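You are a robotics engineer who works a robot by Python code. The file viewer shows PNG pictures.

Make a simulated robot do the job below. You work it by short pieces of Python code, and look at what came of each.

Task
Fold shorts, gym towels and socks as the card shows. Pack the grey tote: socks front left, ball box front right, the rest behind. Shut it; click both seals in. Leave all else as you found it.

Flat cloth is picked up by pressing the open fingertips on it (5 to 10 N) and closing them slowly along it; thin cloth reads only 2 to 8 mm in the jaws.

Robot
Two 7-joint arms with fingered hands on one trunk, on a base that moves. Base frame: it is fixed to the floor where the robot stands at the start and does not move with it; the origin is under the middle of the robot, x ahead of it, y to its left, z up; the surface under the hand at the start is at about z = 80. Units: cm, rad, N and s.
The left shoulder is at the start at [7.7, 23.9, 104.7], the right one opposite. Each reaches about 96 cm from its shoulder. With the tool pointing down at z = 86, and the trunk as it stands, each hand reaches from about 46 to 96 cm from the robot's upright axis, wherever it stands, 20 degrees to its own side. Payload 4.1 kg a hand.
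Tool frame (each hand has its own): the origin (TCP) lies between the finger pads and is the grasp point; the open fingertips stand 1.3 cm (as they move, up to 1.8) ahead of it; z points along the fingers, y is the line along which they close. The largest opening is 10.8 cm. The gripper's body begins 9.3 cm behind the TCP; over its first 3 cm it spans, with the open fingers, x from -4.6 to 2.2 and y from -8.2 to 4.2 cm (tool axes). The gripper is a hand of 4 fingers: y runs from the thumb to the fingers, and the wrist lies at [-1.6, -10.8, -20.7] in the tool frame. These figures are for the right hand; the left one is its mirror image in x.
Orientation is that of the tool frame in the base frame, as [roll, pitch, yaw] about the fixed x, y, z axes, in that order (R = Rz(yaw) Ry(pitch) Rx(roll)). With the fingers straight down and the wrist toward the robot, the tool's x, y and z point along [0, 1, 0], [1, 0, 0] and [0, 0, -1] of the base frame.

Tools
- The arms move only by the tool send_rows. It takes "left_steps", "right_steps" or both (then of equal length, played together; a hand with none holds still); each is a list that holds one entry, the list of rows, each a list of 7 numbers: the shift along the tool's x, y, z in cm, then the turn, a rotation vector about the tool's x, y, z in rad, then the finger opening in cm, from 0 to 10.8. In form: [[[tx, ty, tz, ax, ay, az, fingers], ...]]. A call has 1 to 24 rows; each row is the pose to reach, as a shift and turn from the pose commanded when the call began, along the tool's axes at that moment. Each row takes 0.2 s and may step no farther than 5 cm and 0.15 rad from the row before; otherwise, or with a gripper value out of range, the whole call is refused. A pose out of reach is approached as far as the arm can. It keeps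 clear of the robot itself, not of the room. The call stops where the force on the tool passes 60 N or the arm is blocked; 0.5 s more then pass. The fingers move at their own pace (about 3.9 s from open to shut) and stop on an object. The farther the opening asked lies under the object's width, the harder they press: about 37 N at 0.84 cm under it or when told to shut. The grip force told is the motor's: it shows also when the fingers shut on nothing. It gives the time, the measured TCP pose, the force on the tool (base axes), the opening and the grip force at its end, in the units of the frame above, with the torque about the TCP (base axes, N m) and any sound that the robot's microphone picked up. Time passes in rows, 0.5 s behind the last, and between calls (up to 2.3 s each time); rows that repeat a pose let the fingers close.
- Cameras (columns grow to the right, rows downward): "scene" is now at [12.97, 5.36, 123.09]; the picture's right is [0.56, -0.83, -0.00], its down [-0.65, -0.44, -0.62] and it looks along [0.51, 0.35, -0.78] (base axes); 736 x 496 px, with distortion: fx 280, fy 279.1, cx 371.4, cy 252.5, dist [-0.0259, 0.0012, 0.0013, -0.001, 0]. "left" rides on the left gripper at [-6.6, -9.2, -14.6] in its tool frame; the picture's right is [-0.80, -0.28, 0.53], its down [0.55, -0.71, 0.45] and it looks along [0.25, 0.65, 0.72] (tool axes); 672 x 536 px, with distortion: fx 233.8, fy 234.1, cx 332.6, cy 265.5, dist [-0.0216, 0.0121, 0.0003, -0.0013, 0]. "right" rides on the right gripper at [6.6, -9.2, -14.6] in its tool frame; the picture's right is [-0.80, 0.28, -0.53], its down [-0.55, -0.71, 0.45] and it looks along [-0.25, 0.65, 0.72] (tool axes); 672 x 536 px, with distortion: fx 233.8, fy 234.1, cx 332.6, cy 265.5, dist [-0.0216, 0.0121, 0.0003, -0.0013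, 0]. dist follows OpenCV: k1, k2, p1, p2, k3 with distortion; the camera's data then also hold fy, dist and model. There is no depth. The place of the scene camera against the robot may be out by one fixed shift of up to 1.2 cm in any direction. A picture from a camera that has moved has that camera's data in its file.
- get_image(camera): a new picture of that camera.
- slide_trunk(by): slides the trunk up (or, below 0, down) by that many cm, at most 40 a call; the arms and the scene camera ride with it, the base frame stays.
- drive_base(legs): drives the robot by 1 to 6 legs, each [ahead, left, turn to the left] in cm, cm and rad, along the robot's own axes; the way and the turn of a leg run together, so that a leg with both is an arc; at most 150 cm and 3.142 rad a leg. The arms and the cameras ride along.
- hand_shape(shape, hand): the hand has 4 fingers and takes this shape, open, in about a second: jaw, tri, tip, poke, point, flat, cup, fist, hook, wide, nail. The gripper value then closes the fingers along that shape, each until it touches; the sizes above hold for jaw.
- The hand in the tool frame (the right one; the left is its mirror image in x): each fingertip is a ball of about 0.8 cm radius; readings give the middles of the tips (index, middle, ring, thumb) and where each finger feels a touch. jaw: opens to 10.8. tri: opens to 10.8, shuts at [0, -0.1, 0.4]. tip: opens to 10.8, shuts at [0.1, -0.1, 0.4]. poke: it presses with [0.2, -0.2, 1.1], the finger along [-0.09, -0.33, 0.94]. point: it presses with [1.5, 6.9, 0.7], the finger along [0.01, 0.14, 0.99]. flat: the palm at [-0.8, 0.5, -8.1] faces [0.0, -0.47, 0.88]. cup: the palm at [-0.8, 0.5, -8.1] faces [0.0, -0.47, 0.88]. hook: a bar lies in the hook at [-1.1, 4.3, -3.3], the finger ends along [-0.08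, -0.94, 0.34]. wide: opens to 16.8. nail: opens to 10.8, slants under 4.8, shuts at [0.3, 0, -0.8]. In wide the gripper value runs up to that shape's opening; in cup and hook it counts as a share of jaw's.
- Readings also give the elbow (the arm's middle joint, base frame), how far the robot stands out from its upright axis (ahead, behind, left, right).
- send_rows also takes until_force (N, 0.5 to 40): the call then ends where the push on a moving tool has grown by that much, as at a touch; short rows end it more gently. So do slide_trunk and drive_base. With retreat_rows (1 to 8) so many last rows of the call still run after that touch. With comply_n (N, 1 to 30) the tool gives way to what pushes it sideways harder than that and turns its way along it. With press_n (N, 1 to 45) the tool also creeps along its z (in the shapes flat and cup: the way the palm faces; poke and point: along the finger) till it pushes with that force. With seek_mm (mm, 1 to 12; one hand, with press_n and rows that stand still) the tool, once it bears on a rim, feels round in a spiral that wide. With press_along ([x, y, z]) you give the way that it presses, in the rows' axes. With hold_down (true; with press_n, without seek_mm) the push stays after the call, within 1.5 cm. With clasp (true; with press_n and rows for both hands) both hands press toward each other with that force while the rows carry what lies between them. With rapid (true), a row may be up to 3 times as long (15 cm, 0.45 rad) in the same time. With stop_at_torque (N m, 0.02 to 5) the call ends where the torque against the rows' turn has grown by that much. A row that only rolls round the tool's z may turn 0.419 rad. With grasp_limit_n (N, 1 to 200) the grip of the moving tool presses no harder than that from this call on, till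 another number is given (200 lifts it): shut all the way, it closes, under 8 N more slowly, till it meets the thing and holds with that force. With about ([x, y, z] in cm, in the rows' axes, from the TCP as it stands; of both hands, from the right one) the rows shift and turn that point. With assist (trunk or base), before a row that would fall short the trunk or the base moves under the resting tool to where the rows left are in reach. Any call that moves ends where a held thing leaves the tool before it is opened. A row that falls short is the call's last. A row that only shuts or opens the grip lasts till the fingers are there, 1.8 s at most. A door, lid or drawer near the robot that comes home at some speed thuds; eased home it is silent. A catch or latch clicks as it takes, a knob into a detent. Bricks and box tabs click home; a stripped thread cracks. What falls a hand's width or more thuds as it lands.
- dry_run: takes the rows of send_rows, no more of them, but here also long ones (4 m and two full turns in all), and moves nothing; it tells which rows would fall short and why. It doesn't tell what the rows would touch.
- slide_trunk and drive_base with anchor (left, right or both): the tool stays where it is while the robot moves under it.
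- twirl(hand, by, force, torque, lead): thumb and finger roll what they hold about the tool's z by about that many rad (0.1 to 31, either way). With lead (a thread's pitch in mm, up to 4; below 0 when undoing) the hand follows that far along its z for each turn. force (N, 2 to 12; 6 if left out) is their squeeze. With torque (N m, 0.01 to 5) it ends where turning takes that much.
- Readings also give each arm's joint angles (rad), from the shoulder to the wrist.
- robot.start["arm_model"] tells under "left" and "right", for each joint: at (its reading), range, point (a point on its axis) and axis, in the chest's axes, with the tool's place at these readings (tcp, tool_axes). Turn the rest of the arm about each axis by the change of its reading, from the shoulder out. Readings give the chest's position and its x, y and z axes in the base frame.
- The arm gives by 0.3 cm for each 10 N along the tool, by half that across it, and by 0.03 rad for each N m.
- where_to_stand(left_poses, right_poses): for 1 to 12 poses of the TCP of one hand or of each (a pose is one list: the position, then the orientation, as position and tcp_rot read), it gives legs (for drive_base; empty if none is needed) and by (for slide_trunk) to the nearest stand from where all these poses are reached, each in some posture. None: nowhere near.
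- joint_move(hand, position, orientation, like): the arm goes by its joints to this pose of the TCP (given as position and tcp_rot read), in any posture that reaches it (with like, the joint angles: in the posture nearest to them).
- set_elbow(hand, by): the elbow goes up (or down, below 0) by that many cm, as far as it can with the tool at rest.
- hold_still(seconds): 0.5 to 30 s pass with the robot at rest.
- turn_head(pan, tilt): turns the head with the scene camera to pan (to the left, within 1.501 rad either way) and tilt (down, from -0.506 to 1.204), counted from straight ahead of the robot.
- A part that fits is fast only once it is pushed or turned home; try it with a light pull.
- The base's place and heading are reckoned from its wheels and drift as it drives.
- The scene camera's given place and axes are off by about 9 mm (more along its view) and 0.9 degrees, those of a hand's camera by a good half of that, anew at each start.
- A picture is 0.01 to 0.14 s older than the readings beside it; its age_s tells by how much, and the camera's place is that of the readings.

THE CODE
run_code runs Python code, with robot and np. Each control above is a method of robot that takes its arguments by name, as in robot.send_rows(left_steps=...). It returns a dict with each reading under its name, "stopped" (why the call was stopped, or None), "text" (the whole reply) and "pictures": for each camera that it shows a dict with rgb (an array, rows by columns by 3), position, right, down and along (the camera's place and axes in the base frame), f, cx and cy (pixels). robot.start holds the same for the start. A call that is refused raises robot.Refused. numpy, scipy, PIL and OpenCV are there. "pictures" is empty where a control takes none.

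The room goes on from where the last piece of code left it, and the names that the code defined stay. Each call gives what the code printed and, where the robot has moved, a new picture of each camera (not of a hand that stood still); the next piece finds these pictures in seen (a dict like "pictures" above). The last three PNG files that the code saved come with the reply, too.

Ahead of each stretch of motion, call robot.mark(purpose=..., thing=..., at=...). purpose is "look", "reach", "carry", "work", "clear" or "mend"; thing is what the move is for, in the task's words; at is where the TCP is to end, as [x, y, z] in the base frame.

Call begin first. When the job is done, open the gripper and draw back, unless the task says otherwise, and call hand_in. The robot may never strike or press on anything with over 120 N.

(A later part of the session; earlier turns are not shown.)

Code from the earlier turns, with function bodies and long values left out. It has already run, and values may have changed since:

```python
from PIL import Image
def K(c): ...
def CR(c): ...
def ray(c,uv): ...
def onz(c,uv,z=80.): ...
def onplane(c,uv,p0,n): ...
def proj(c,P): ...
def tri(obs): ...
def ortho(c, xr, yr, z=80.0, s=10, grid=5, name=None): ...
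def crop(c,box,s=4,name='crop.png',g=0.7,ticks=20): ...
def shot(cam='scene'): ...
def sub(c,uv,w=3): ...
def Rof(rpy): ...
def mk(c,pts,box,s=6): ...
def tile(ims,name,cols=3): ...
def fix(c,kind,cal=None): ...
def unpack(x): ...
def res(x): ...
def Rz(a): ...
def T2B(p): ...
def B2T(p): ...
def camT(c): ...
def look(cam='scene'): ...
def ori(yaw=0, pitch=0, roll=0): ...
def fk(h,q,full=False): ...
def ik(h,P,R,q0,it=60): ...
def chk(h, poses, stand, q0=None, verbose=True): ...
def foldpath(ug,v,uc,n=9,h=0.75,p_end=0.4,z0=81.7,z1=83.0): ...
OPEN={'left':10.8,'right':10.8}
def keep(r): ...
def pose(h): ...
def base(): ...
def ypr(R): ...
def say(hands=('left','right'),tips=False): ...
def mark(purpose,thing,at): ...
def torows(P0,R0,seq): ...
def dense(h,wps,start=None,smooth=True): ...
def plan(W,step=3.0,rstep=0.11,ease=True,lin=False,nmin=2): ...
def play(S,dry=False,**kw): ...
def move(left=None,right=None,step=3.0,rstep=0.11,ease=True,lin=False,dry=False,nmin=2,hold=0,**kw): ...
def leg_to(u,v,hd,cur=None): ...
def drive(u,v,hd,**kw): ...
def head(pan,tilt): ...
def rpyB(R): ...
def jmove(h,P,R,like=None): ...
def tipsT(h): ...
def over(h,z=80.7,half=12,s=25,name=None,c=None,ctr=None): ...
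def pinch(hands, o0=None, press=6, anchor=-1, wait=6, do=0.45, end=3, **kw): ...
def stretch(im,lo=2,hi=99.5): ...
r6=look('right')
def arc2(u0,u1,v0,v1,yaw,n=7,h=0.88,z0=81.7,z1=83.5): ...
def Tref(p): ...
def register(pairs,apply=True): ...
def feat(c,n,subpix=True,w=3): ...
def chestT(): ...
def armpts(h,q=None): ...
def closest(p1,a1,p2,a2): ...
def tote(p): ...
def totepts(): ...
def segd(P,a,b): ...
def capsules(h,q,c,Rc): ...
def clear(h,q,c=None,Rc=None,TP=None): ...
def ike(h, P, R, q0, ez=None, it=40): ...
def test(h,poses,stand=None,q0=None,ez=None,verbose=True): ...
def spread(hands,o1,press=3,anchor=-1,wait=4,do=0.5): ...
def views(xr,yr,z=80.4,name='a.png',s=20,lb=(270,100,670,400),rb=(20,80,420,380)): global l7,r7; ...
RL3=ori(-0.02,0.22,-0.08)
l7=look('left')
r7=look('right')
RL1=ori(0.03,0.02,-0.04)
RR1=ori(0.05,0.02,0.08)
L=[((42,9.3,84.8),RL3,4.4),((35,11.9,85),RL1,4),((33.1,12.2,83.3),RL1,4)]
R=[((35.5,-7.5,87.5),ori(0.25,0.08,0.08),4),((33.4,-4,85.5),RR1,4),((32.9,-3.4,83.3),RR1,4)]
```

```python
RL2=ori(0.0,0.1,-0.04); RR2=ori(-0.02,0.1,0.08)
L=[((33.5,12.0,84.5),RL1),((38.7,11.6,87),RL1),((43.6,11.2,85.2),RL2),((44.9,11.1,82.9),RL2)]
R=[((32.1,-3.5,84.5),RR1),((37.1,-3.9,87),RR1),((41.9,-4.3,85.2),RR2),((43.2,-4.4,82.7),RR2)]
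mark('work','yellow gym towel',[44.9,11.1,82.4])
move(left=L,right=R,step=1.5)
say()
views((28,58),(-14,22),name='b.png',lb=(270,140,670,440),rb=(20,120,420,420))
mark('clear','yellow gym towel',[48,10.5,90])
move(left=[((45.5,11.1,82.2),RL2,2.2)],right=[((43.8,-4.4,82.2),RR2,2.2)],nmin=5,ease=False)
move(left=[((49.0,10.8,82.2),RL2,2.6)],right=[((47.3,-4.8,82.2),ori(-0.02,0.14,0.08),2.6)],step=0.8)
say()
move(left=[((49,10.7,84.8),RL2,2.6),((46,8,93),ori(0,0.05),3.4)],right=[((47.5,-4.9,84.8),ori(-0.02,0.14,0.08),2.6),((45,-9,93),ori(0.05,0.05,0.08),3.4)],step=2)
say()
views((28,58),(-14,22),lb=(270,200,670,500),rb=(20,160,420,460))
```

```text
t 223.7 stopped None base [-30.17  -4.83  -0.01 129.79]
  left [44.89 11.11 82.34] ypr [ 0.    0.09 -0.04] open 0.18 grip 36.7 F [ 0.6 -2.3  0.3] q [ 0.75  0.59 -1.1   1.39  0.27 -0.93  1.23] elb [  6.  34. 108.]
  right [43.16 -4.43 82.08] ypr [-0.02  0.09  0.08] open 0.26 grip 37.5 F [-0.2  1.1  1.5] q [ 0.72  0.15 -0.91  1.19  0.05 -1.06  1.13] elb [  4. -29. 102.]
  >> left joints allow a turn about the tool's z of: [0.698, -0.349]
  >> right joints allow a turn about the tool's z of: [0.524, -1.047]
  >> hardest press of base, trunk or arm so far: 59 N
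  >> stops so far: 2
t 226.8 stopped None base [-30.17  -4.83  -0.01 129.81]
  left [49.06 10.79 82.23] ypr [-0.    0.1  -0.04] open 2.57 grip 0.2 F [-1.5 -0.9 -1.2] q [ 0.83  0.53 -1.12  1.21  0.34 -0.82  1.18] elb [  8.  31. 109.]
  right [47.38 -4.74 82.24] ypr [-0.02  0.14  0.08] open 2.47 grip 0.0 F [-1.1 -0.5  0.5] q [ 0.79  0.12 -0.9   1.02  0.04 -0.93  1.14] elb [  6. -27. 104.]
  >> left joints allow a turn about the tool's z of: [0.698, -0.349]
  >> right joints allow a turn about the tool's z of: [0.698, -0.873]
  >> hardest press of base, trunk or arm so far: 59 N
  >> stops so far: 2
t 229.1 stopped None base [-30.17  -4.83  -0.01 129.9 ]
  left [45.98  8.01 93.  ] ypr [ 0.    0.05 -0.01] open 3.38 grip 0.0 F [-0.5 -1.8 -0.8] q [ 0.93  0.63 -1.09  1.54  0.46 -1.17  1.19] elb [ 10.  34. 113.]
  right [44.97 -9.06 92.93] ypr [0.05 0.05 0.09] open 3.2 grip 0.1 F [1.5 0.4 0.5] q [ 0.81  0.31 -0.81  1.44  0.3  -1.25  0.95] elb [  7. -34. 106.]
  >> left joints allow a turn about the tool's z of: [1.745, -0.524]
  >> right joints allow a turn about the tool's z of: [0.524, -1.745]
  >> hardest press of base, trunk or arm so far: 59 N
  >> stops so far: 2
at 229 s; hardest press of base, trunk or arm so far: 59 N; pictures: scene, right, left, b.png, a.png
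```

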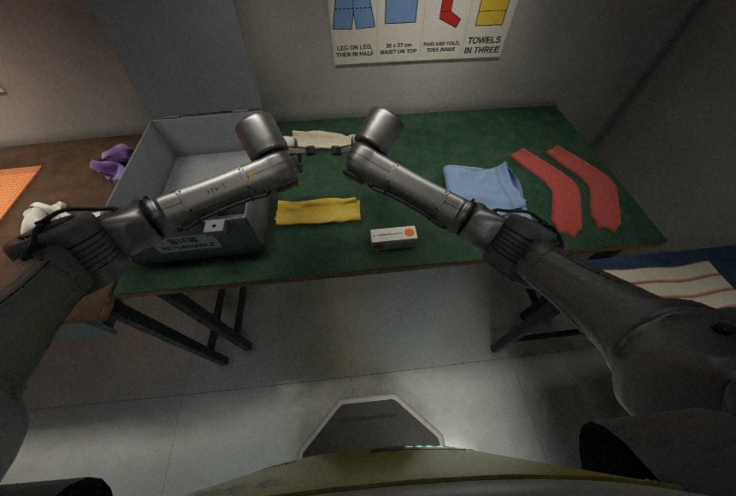

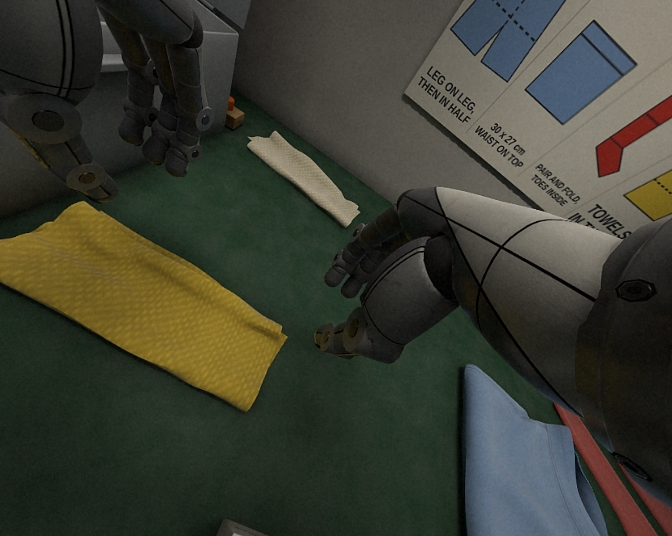

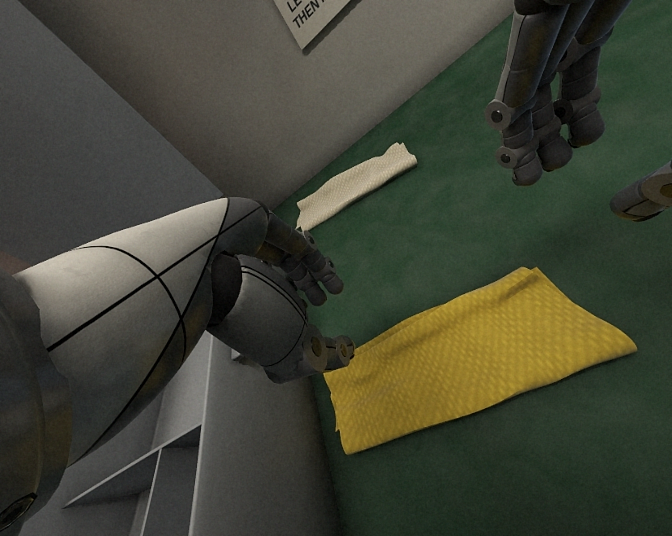

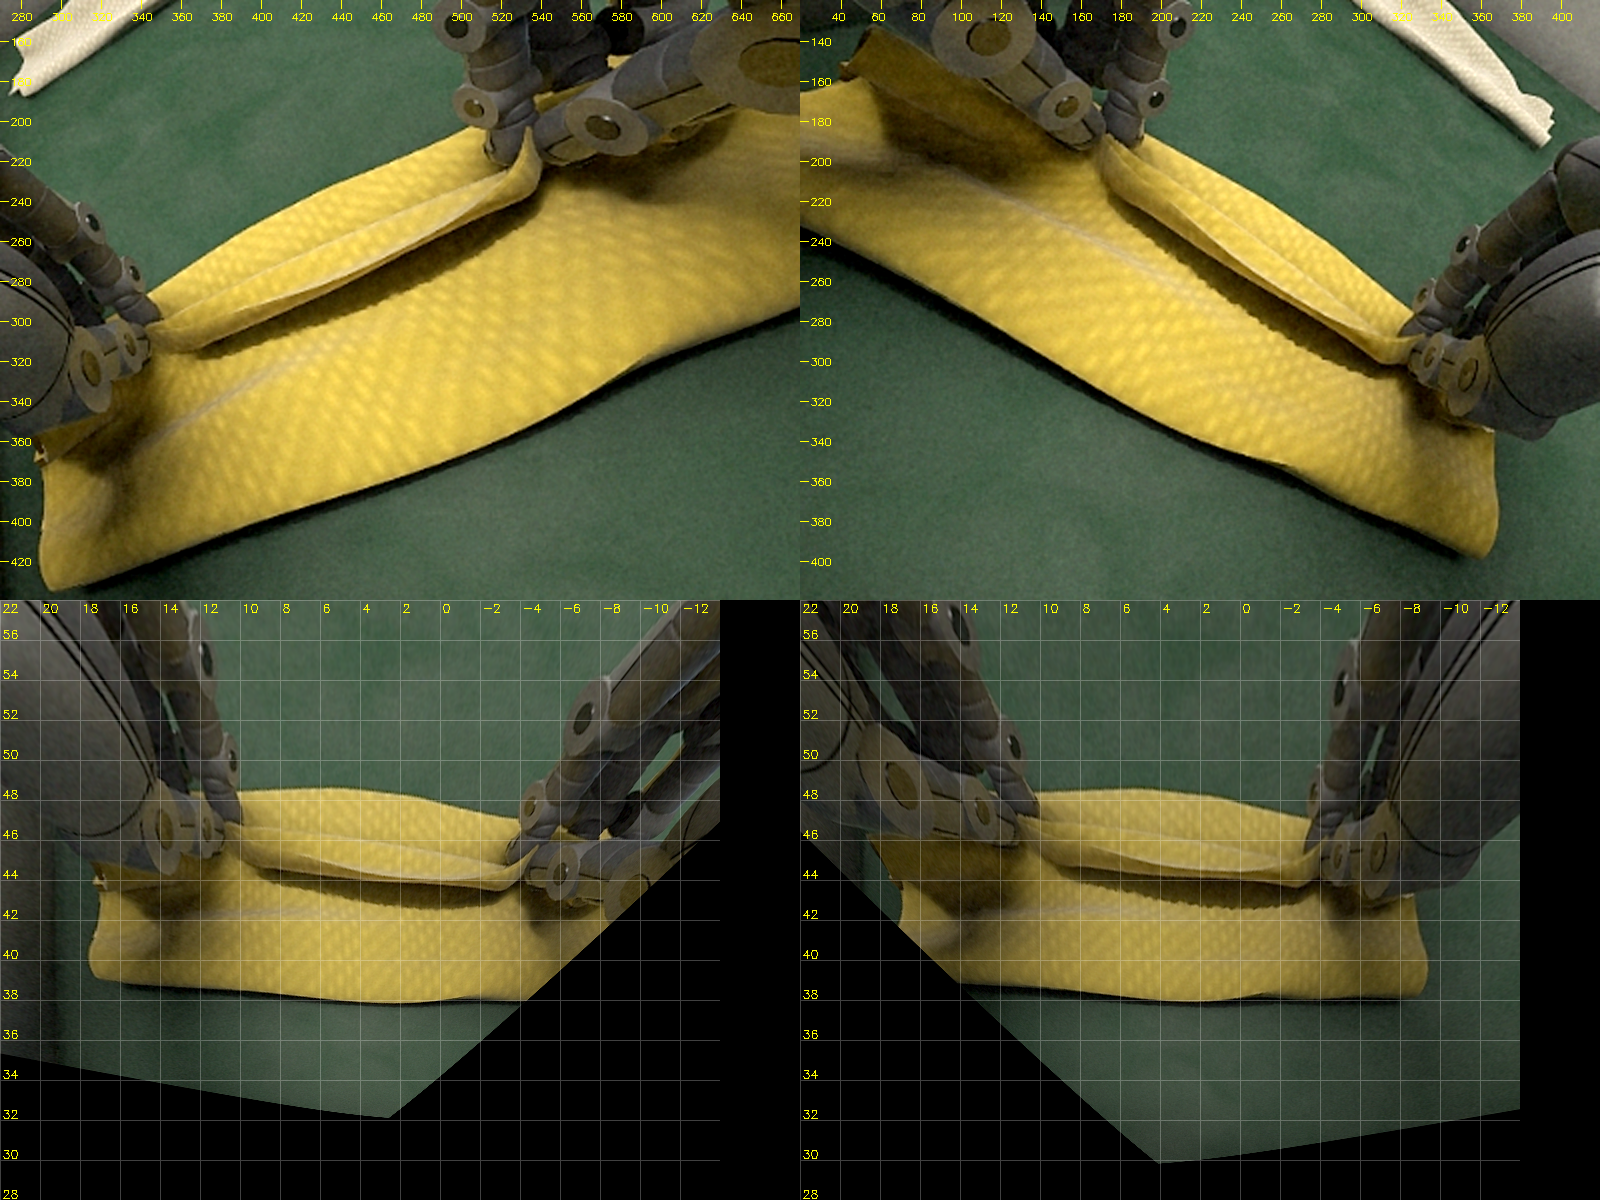

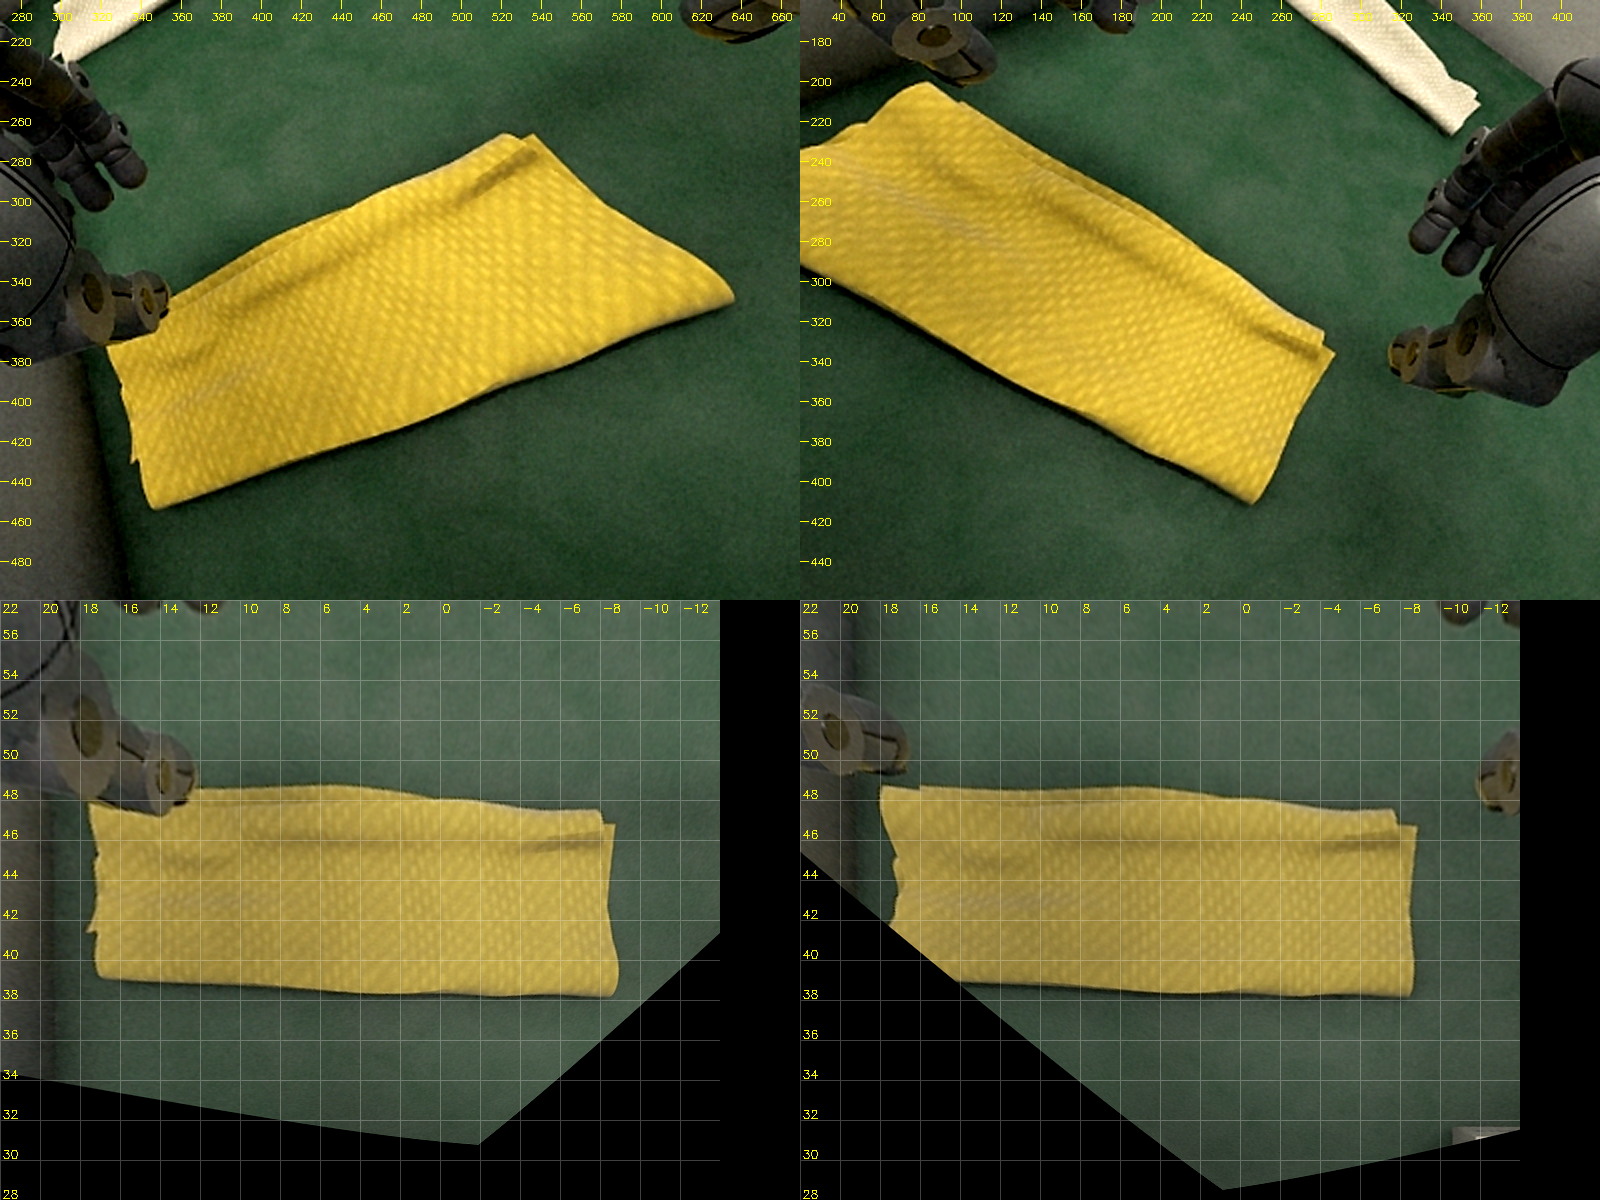

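```python
for stand in ((0,-29,-0.75,129.8),(-3,-30,-0.6,129.8),(-6,-30,-0.8,129.8)):
    print(stand)
    test('left',[((61.5,-82.6,81.4),ori(-1.15)),((61.5,-82,94),ori(-1.15)),((61.1,-69.1,81.8),ori(-1.15))],stand=stand)
    test('right',[((45,-83,90),ori(-0.5)),((30.5,-83.3,81.4),ori(-0.39)),((30.5,-83,94),ori(-0.39)),((30,-69.8,81.8),ori(-0.39)),((50,-73.5,83),ori(0,0.15)),((62,-69,83),ori(0.3,0.15))],stand=stand)
s10=look()
ortho(s10,(-50,60),(-110,50),z=0,s=7,grid=10,name='a.png')
crop(r6,(0,380,260,536),s=5,name='b.png',g=0.6)
print(r6['position'])
for z in (10,20,30): print(z,onz(r6,[(20,423),(100,443),(122,462),(122,530)],z)-[-21.8,-31.3,0])
```

```text
(0, -29, -0.75, 129.8)
left [ 61.5 -82.6  81.4] err 0.0 margin 0.60 j1 elbow [ 46. -42. 113.] clear palm 5.2 fore 15.5
left [ 61.5 -82.   94. ] err 0.0 margin 0.83 j1 elbow [ 53. -38. 119.] clear palm 17.8 fore 27.6
left [ 61.1 -69.1  81.8] err 0.0 margin 1.03 j1 elbow [ 54. -26. 112.] clear palm 5.6 fore 14.9
right [ 45. -83.  90.] err 0.0 margin 0.77 j5 elbow [  1. -79. 105.] clear palm 13.8 fore 18.4
right [ 30.5 -83.3  81.4] err 0.0 margin 0.67 j3 elbow [-14. -78. 102.] clear palm 5.2 fore 15.1
right [ 30.5 -83.   94. ] err 0.0 margin 0.41 j3 elbow [-13. -82. 107.] clear palm 17.8 fore 20.5
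right [ 30.  -69.8  81.8] err 0.0 margin 0.47 j3 elbow [-14. -73.  98.] clear palm 5.6 fore 11.0
right [ 50.  -73.5  83. ] err 0.0 margin 0.82 j1 elbow [  2. -77. 104.] clear palm 6.8 fore 15.2
right [ 62. -69.  83.] err 0.0 margin 0.56 j1 elbow [ 17. -73. 112.] clear palm 6.8 fore 17.8
(-3, -30, -0.6, 129.8)
left [ 61.5 -82.6  81.4] err 12.7 margin 0.30 j3 elbow [ 37. -45. 115.] clear palm 2.2 fore 15.7
left [ 61.5 -82.   94. ] err 12.9 margin 0.01 j3 elbow [ 32. -50. 123.] clear palm 16.9 fore 30.6
left [ 61.1 -69.1  81.8] err 150.7 margin 0.01 j2 elbow [ -1. -23.  96.] clear palm -35.5 fore -19.0
right [ 45. -83.  90.] err 0.0 margin 0.74 j5 elbow [  1. -81. 105.] clear palm 13.8 fore 18.1
right [ 30.5 -83.3  81.4] err 0.0 margin 0.62 j3 elbow [-14. -81. 103.] clear palm 5.2 fore 14.8
right [ 30.5 -83.   94. ] err 0.0 margin 0.36 j3 elbow [-13. -85. 107.] clear palm 17.8 fore 20.9
right [ 30.  -69.8  81.8] err 0.0 margin 0.44 j3 elbow [-13. -76.  98.] clear palm 5.6 fore 11.2
right [ 50.  -73.5  83. ] err 0.0 margin 0.91 j1 elbow [  2. -79. 104.] clear palm 6.8 fore 14.8
right [ 62. -69.  83.] err 0.0 margin 0.70 j1 elbow [ 16. -75. 112.] clear palm 6.8 fore 17.1
(-6, -30, -0.8, 129.8)
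left [ 61.5 -82.6  81.4] err 0.1 margin 0.33 j3 elbow [ 39. -47. 116.] clear palm 5.2 fore 17.1
left [ 61.5 -82.   94. ] err 0.0 margin 0.96 j1 elbow [ 49. -40. 124.] clear palm 17.8 fore 27.7
left [ 61.1 -69.1  81.8] err 0.0 margin 0.99 j2 elbow [ 52. -29. 118.] clear palm 5.6 fore 14.6
right [ 45. -83.  90.] err 0.0 margin 0.68 j1 elbow [  1. -77. 107.] clear palm 13.8 fore 20.5
right [ 30.5 -83.3  81.4] err 0.0 margin 0.84 j3 elbow [-14. -78. 102.] clear palm 5.2 fore 15.1
right [ 30.5 -83.   94. ] err 0.0 margin 0.59 j3 elbow [-13. -82. 106.] clear palm 17.8 fore 19.9
right [ 30.  -69.8  81.8] err 0.0 margin 0.64 j3 elbow [-14. -74.  98.] clear palm 5.6 fore 11.2
right [ 50.  -73.5  83. ] err 0.0 margin 0.63 j1 elbow [  2. -75. 107.] clear palm 6.8 fore 15.3
right [ 62. -69.  83.] err 7.9 margin 0.18 j1 elbow [ 17. -62. 115.] clear palm 6.2 fore 19.2
[ 14.49 -46.02 110.81]
10 [[ 25.58  12.13  10.  ]
 [ 26.09  -5.5   10.  ]
 [ 23.96 -13.08  10.  ]
 [ 13.34 -22.66  10.  ]]
20 [[ 26.64   9.46  20.  ]
 [ 27.11  -6.42  20.  ]
 [ 25.19 -13.25  20.  ]
 [ 15.62 -21.87  20.  ]]
30 [[ 27.7    6.8   30.  ]
 [ 28.12  -7.33  30.  ]
 [ 26.41 -13.41  30.  ]
 [ 17.89 -21.08  30.  ]]
at 229 s; hardest press of base, trunk or arm so far: 59 N; pictures: a.png, b.png
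```

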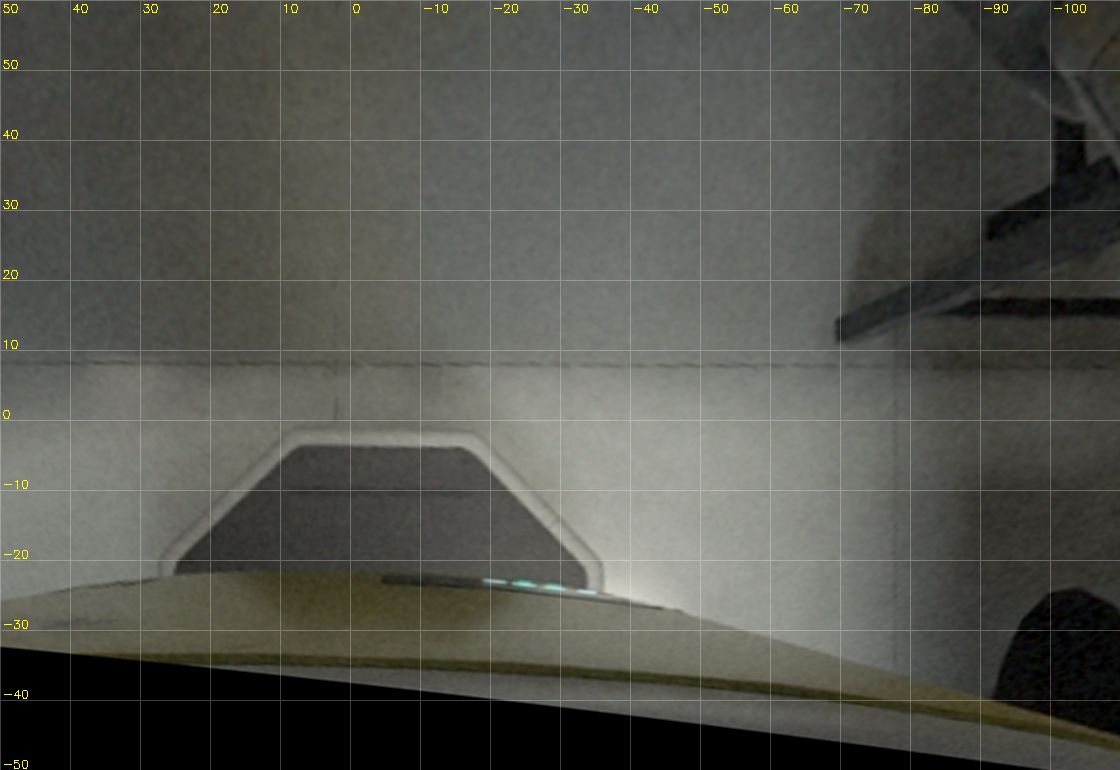

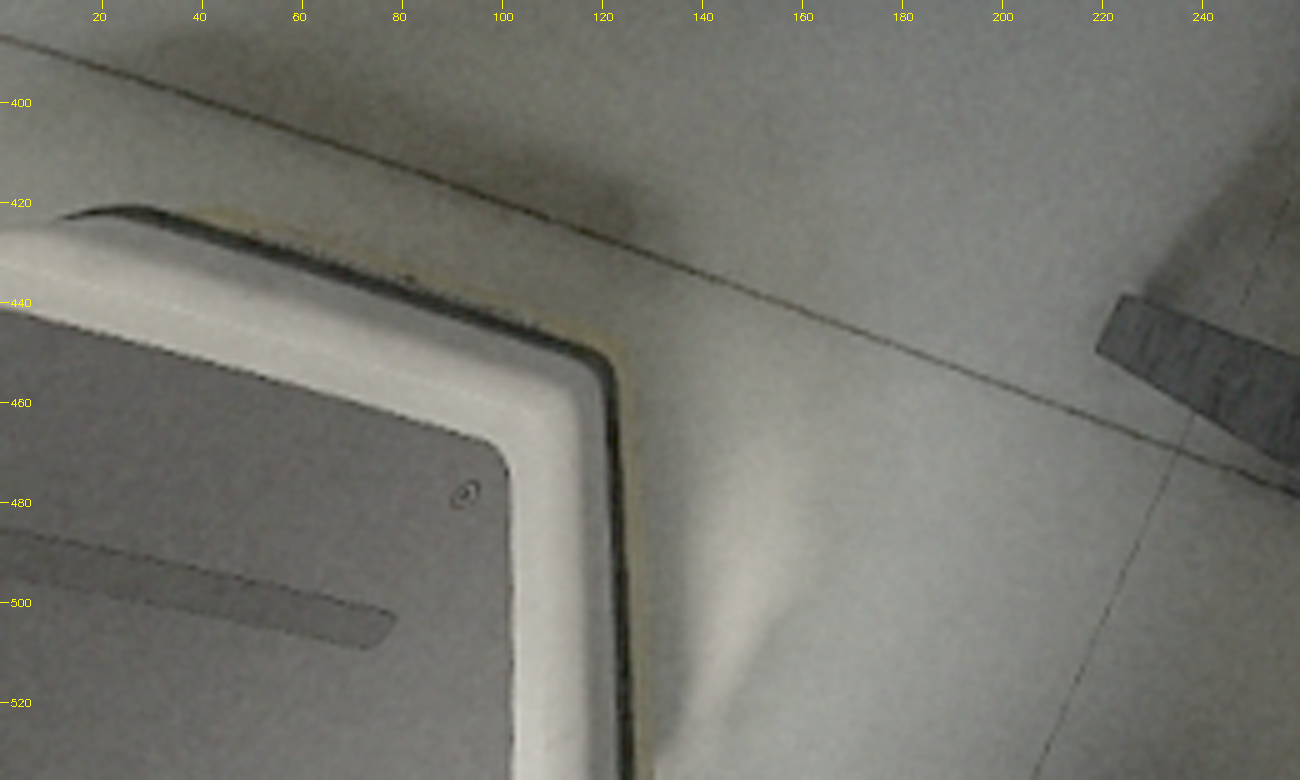

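```python
import inspect
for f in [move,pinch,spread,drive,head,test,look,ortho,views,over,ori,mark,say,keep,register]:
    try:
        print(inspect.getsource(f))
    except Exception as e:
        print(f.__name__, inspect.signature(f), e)
say()
print(OPEN, base())
```

```text
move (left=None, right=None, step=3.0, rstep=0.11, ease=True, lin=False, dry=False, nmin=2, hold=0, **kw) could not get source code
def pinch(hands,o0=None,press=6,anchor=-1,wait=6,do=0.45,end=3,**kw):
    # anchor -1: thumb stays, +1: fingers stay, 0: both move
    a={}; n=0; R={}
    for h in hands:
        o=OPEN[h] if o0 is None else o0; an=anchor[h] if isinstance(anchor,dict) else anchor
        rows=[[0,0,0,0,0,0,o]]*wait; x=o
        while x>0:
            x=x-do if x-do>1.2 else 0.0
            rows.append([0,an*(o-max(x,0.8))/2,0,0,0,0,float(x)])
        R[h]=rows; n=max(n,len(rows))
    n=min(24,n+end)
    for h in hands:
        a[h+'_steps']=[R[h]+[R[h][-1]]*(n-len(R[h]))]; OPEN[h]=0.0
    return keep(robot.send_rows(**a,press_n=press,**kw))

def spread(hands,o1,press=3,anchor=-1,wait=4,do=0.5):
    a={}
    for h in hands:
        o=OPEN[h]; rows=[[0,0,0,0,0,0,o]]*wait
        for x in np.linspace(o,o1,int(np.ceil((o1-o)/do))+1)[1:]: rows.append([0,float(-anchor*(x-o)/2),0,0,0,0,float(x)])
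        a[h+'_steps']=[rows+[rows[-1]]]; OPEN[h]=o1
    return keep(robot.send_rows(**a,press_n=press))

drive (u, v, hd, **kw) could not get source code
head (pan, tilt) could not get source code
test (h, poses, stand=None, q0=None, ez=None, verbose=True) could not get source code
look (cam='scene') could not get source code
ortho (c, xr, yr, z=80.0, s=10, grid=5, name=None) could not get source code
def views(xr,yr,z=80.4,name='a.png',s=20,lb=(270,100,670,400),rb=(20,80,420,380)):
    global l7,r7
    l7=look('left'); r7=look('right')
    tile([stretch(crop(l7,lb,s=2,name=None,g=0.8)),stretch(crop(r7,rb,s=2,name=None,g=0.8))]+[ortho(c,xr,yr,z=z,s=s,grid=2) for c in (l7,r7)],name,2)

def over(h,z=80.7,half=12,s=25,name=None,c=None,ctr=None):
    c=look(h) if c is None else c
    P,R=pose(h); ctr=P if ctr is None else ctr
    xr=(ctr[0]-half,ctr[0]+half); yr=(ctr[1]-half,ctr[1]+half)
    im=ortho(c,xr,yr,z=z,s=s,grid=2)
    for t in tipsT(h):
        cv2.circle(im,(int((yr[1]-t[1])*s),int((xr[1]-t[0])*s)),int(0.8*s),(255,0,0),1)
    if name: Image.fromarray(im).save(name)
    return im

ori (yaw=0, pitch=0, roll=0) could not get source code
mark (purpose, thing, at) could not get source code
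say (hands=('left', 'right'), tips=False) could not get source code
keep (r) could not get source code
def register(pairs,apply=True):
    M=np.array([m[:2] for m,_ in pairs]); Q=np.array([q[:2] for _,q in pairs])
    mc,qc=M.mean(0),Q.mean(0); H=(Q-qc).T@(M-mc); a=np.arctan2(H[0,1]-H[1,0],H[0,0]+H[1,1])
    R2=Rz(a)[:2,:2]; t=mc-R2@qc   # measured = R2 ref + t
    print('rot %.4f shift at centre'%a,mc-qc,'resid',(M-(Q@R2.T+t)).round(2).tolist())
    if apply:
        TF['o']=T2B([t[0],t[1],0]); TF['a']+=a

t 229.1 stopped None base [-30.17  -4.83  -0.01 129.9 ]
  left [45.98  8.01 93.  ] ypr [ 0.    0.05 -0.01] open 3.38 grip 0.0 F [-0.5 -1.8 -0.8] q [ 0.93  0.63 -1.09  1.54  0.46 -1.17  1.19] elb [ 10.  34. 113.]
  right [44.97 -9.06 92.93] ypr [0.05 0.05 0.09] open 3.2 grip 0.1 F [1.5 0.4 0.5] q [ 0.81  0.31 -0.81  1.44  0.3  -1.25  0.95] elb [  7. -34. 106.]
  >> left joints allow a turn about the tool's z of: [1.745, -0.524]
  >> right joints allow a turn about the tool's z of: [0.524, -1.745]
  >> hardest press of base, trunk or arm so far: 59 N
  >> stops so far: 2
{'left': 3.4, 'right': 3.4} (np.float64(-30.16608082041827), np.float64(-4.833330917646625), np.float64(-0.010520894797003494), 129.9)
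at 229 s; hardest press of base, trunk or arm so far: 59 N; pictures: none, as the robot has not moved
```

```python
c0=look('scene')
Image.fromarray(c0['rgb']).resize((1472,992)).save('s.png')
o=ortho(c0,(15,95),(-100,30),z=80.6,s=9,grid=5,name='o.png')
print(c0.keys())
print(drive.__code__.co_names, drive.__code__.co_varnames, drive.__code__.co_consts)
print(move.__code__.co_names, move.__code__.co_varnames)
```

```text
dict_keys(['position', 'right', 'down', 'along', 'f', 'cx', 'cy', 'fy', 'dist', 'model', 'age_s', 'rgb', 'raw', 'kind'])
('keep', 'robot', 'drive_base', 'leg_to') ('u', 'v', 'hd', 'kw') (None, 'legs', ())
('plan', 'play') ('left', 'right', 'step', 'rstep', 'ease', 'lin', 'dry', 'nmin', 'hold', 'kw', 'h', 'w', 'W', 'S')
at 229 s; hardest press of base, trunk or arm so far: 59 N; pictures: s.png, o.png
```

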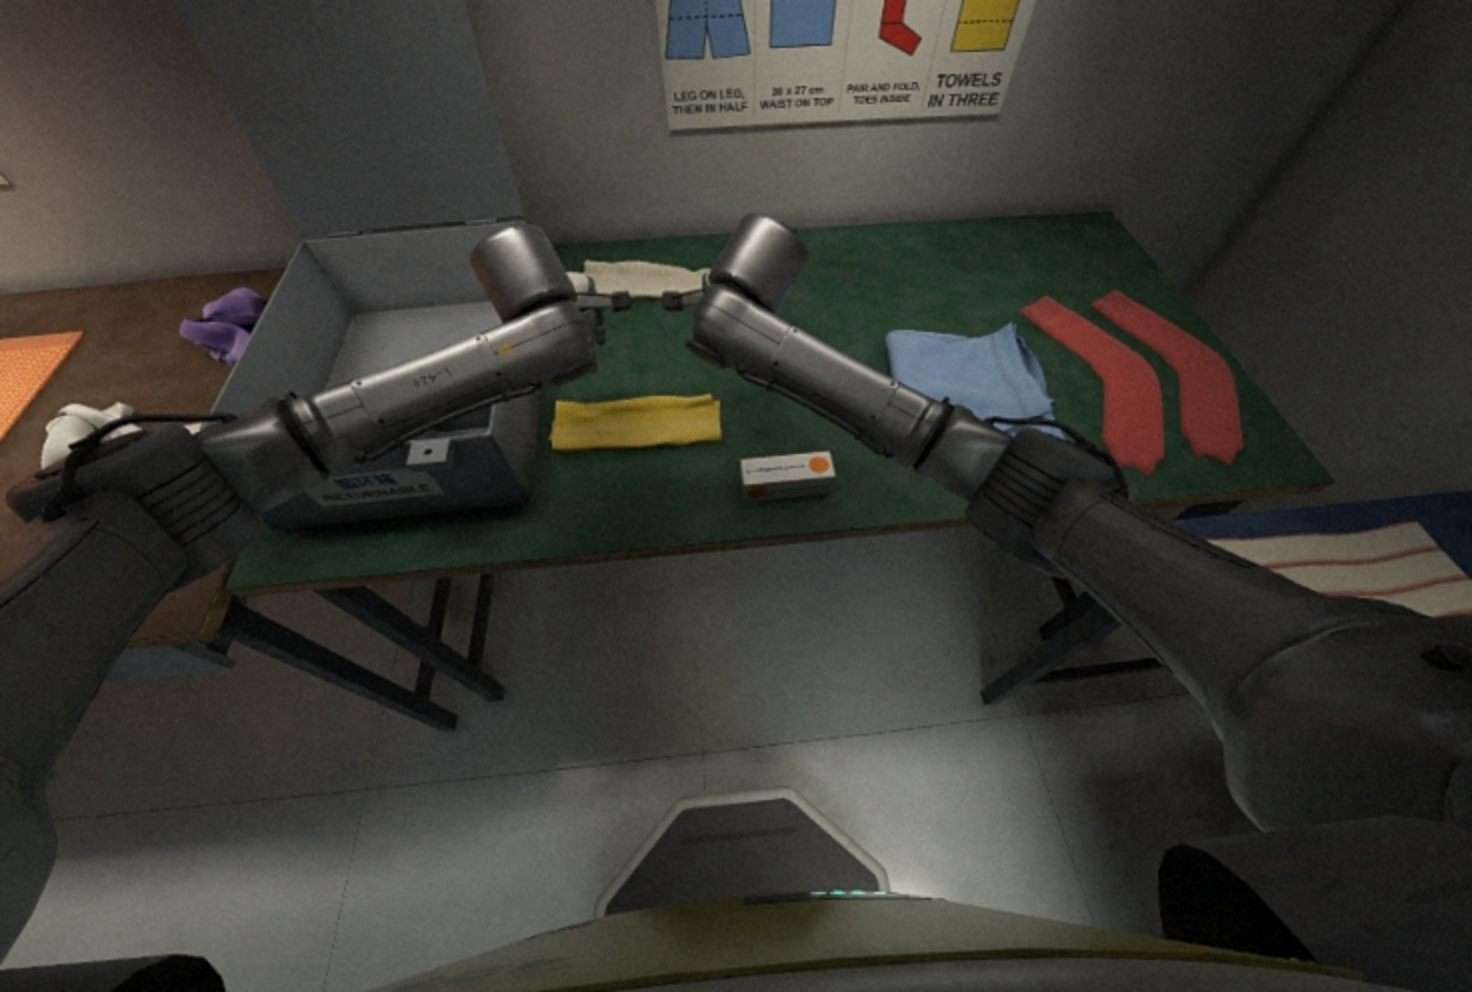

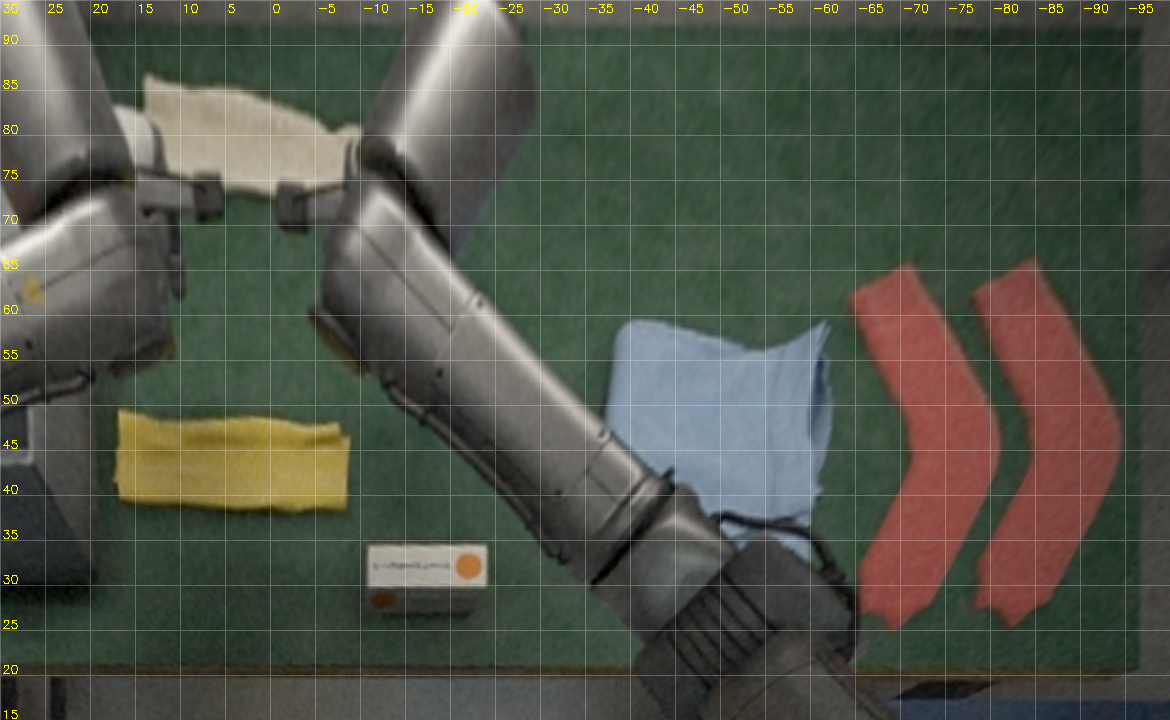

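```python
mark('reach','socks',(58,-77,93))
drive(0,-29,-0.75)
say()
c0=look('scene')
Image.fromarray(c0['rgb']).resize((1472,992)).save('s.png')
views((18,72),(-100,-58),z=80.6,s=15,lb=(0,0,672,536),rb=(0,0,672,536))
```

```text
t 232.3 stopped None base [ -0.56 -28.82  -0.76 129.9 ]
  left [ 64.45 -71.06  93.09] ypr [-0.75  0.05 -0.01] open 3.41 grip 0.0 F [-1.6 -0.9 -0.7] q [ 0.92  0.63 -1.09  1.55  0.46 -1.17  1.19] elb [ 55. -27. 113.]
  right [ 52.1  -82.91  93.08] ypr [-0.7   0.05  0.08] open 3.2 grip 0.1 F [ 2.4 -0.8  0.6] q [ 0.81  0.31 -0.8   1.45  0.3  -1.25  0.95] elb [  7. -76. 106.]
  >> hardest press of base, trunk or arm so far: 59 N
  >> stops so far: 2
at 232 s; hardest press of base, trunk or arm so far: 59 N; pictures: scene, right, left, s.png
```

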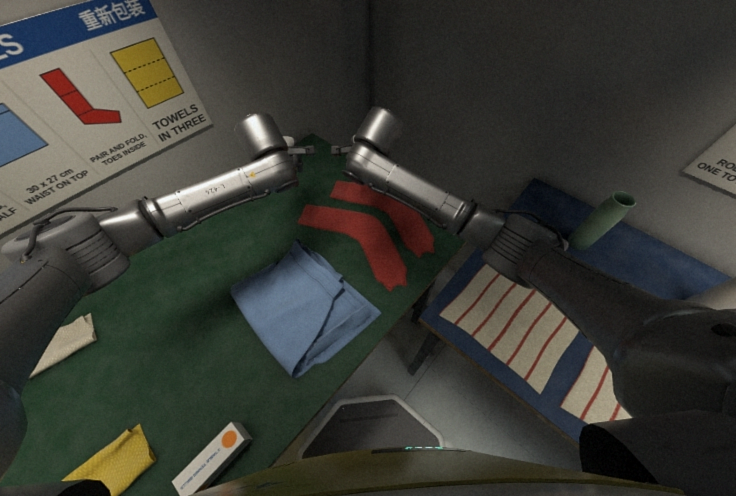

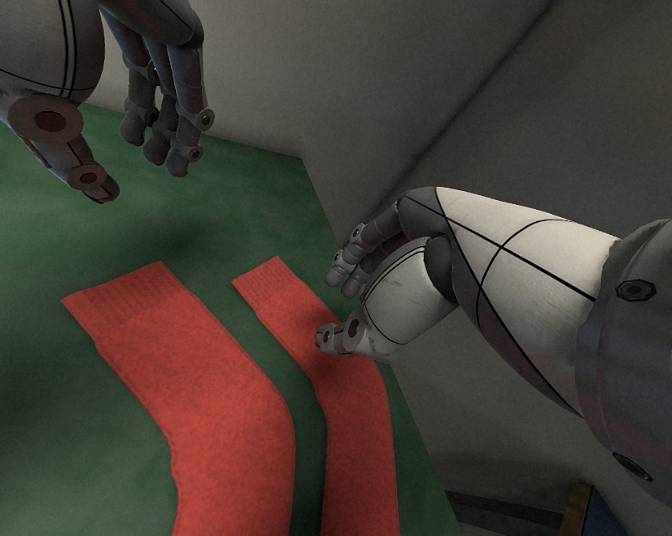

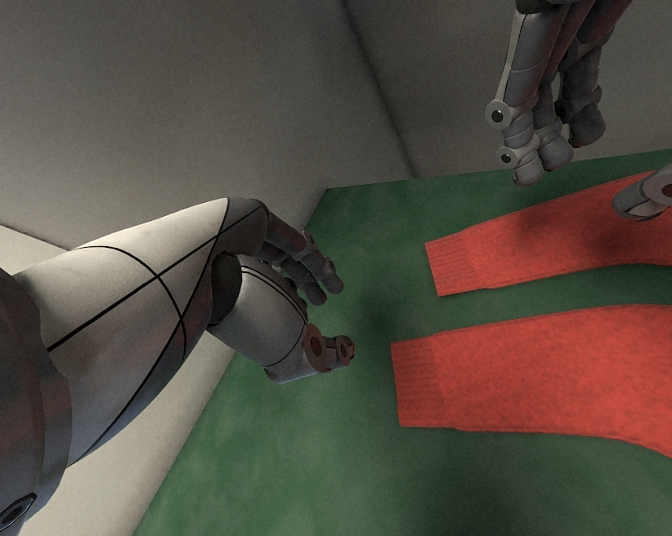

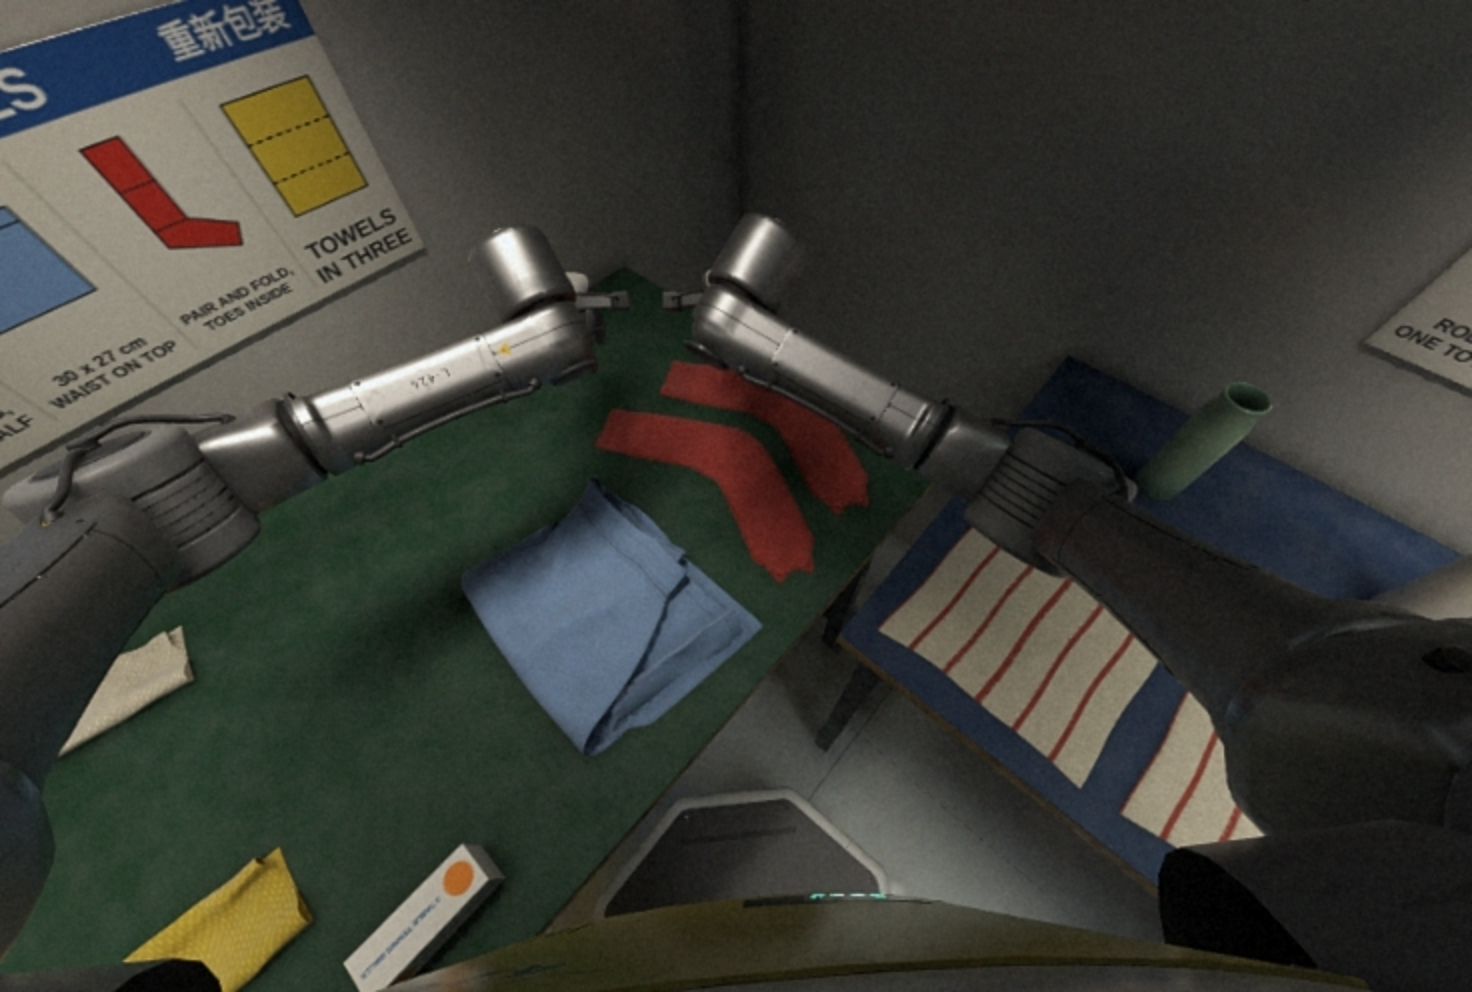

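```python
c0=look('scene')
ims=[ortho(c,(18,72),(-100,-54),z=80.5,s=14,grid=2) for c in (c0,l7,r7)]
tile(ims,'a.png',3)
crop(c0,(20,40,240,180),s=5,name='card.png')
```

```text
at 232 s; hardest press of base, trunk or arm so far: 59 N; pictures: a.png, card.png
```

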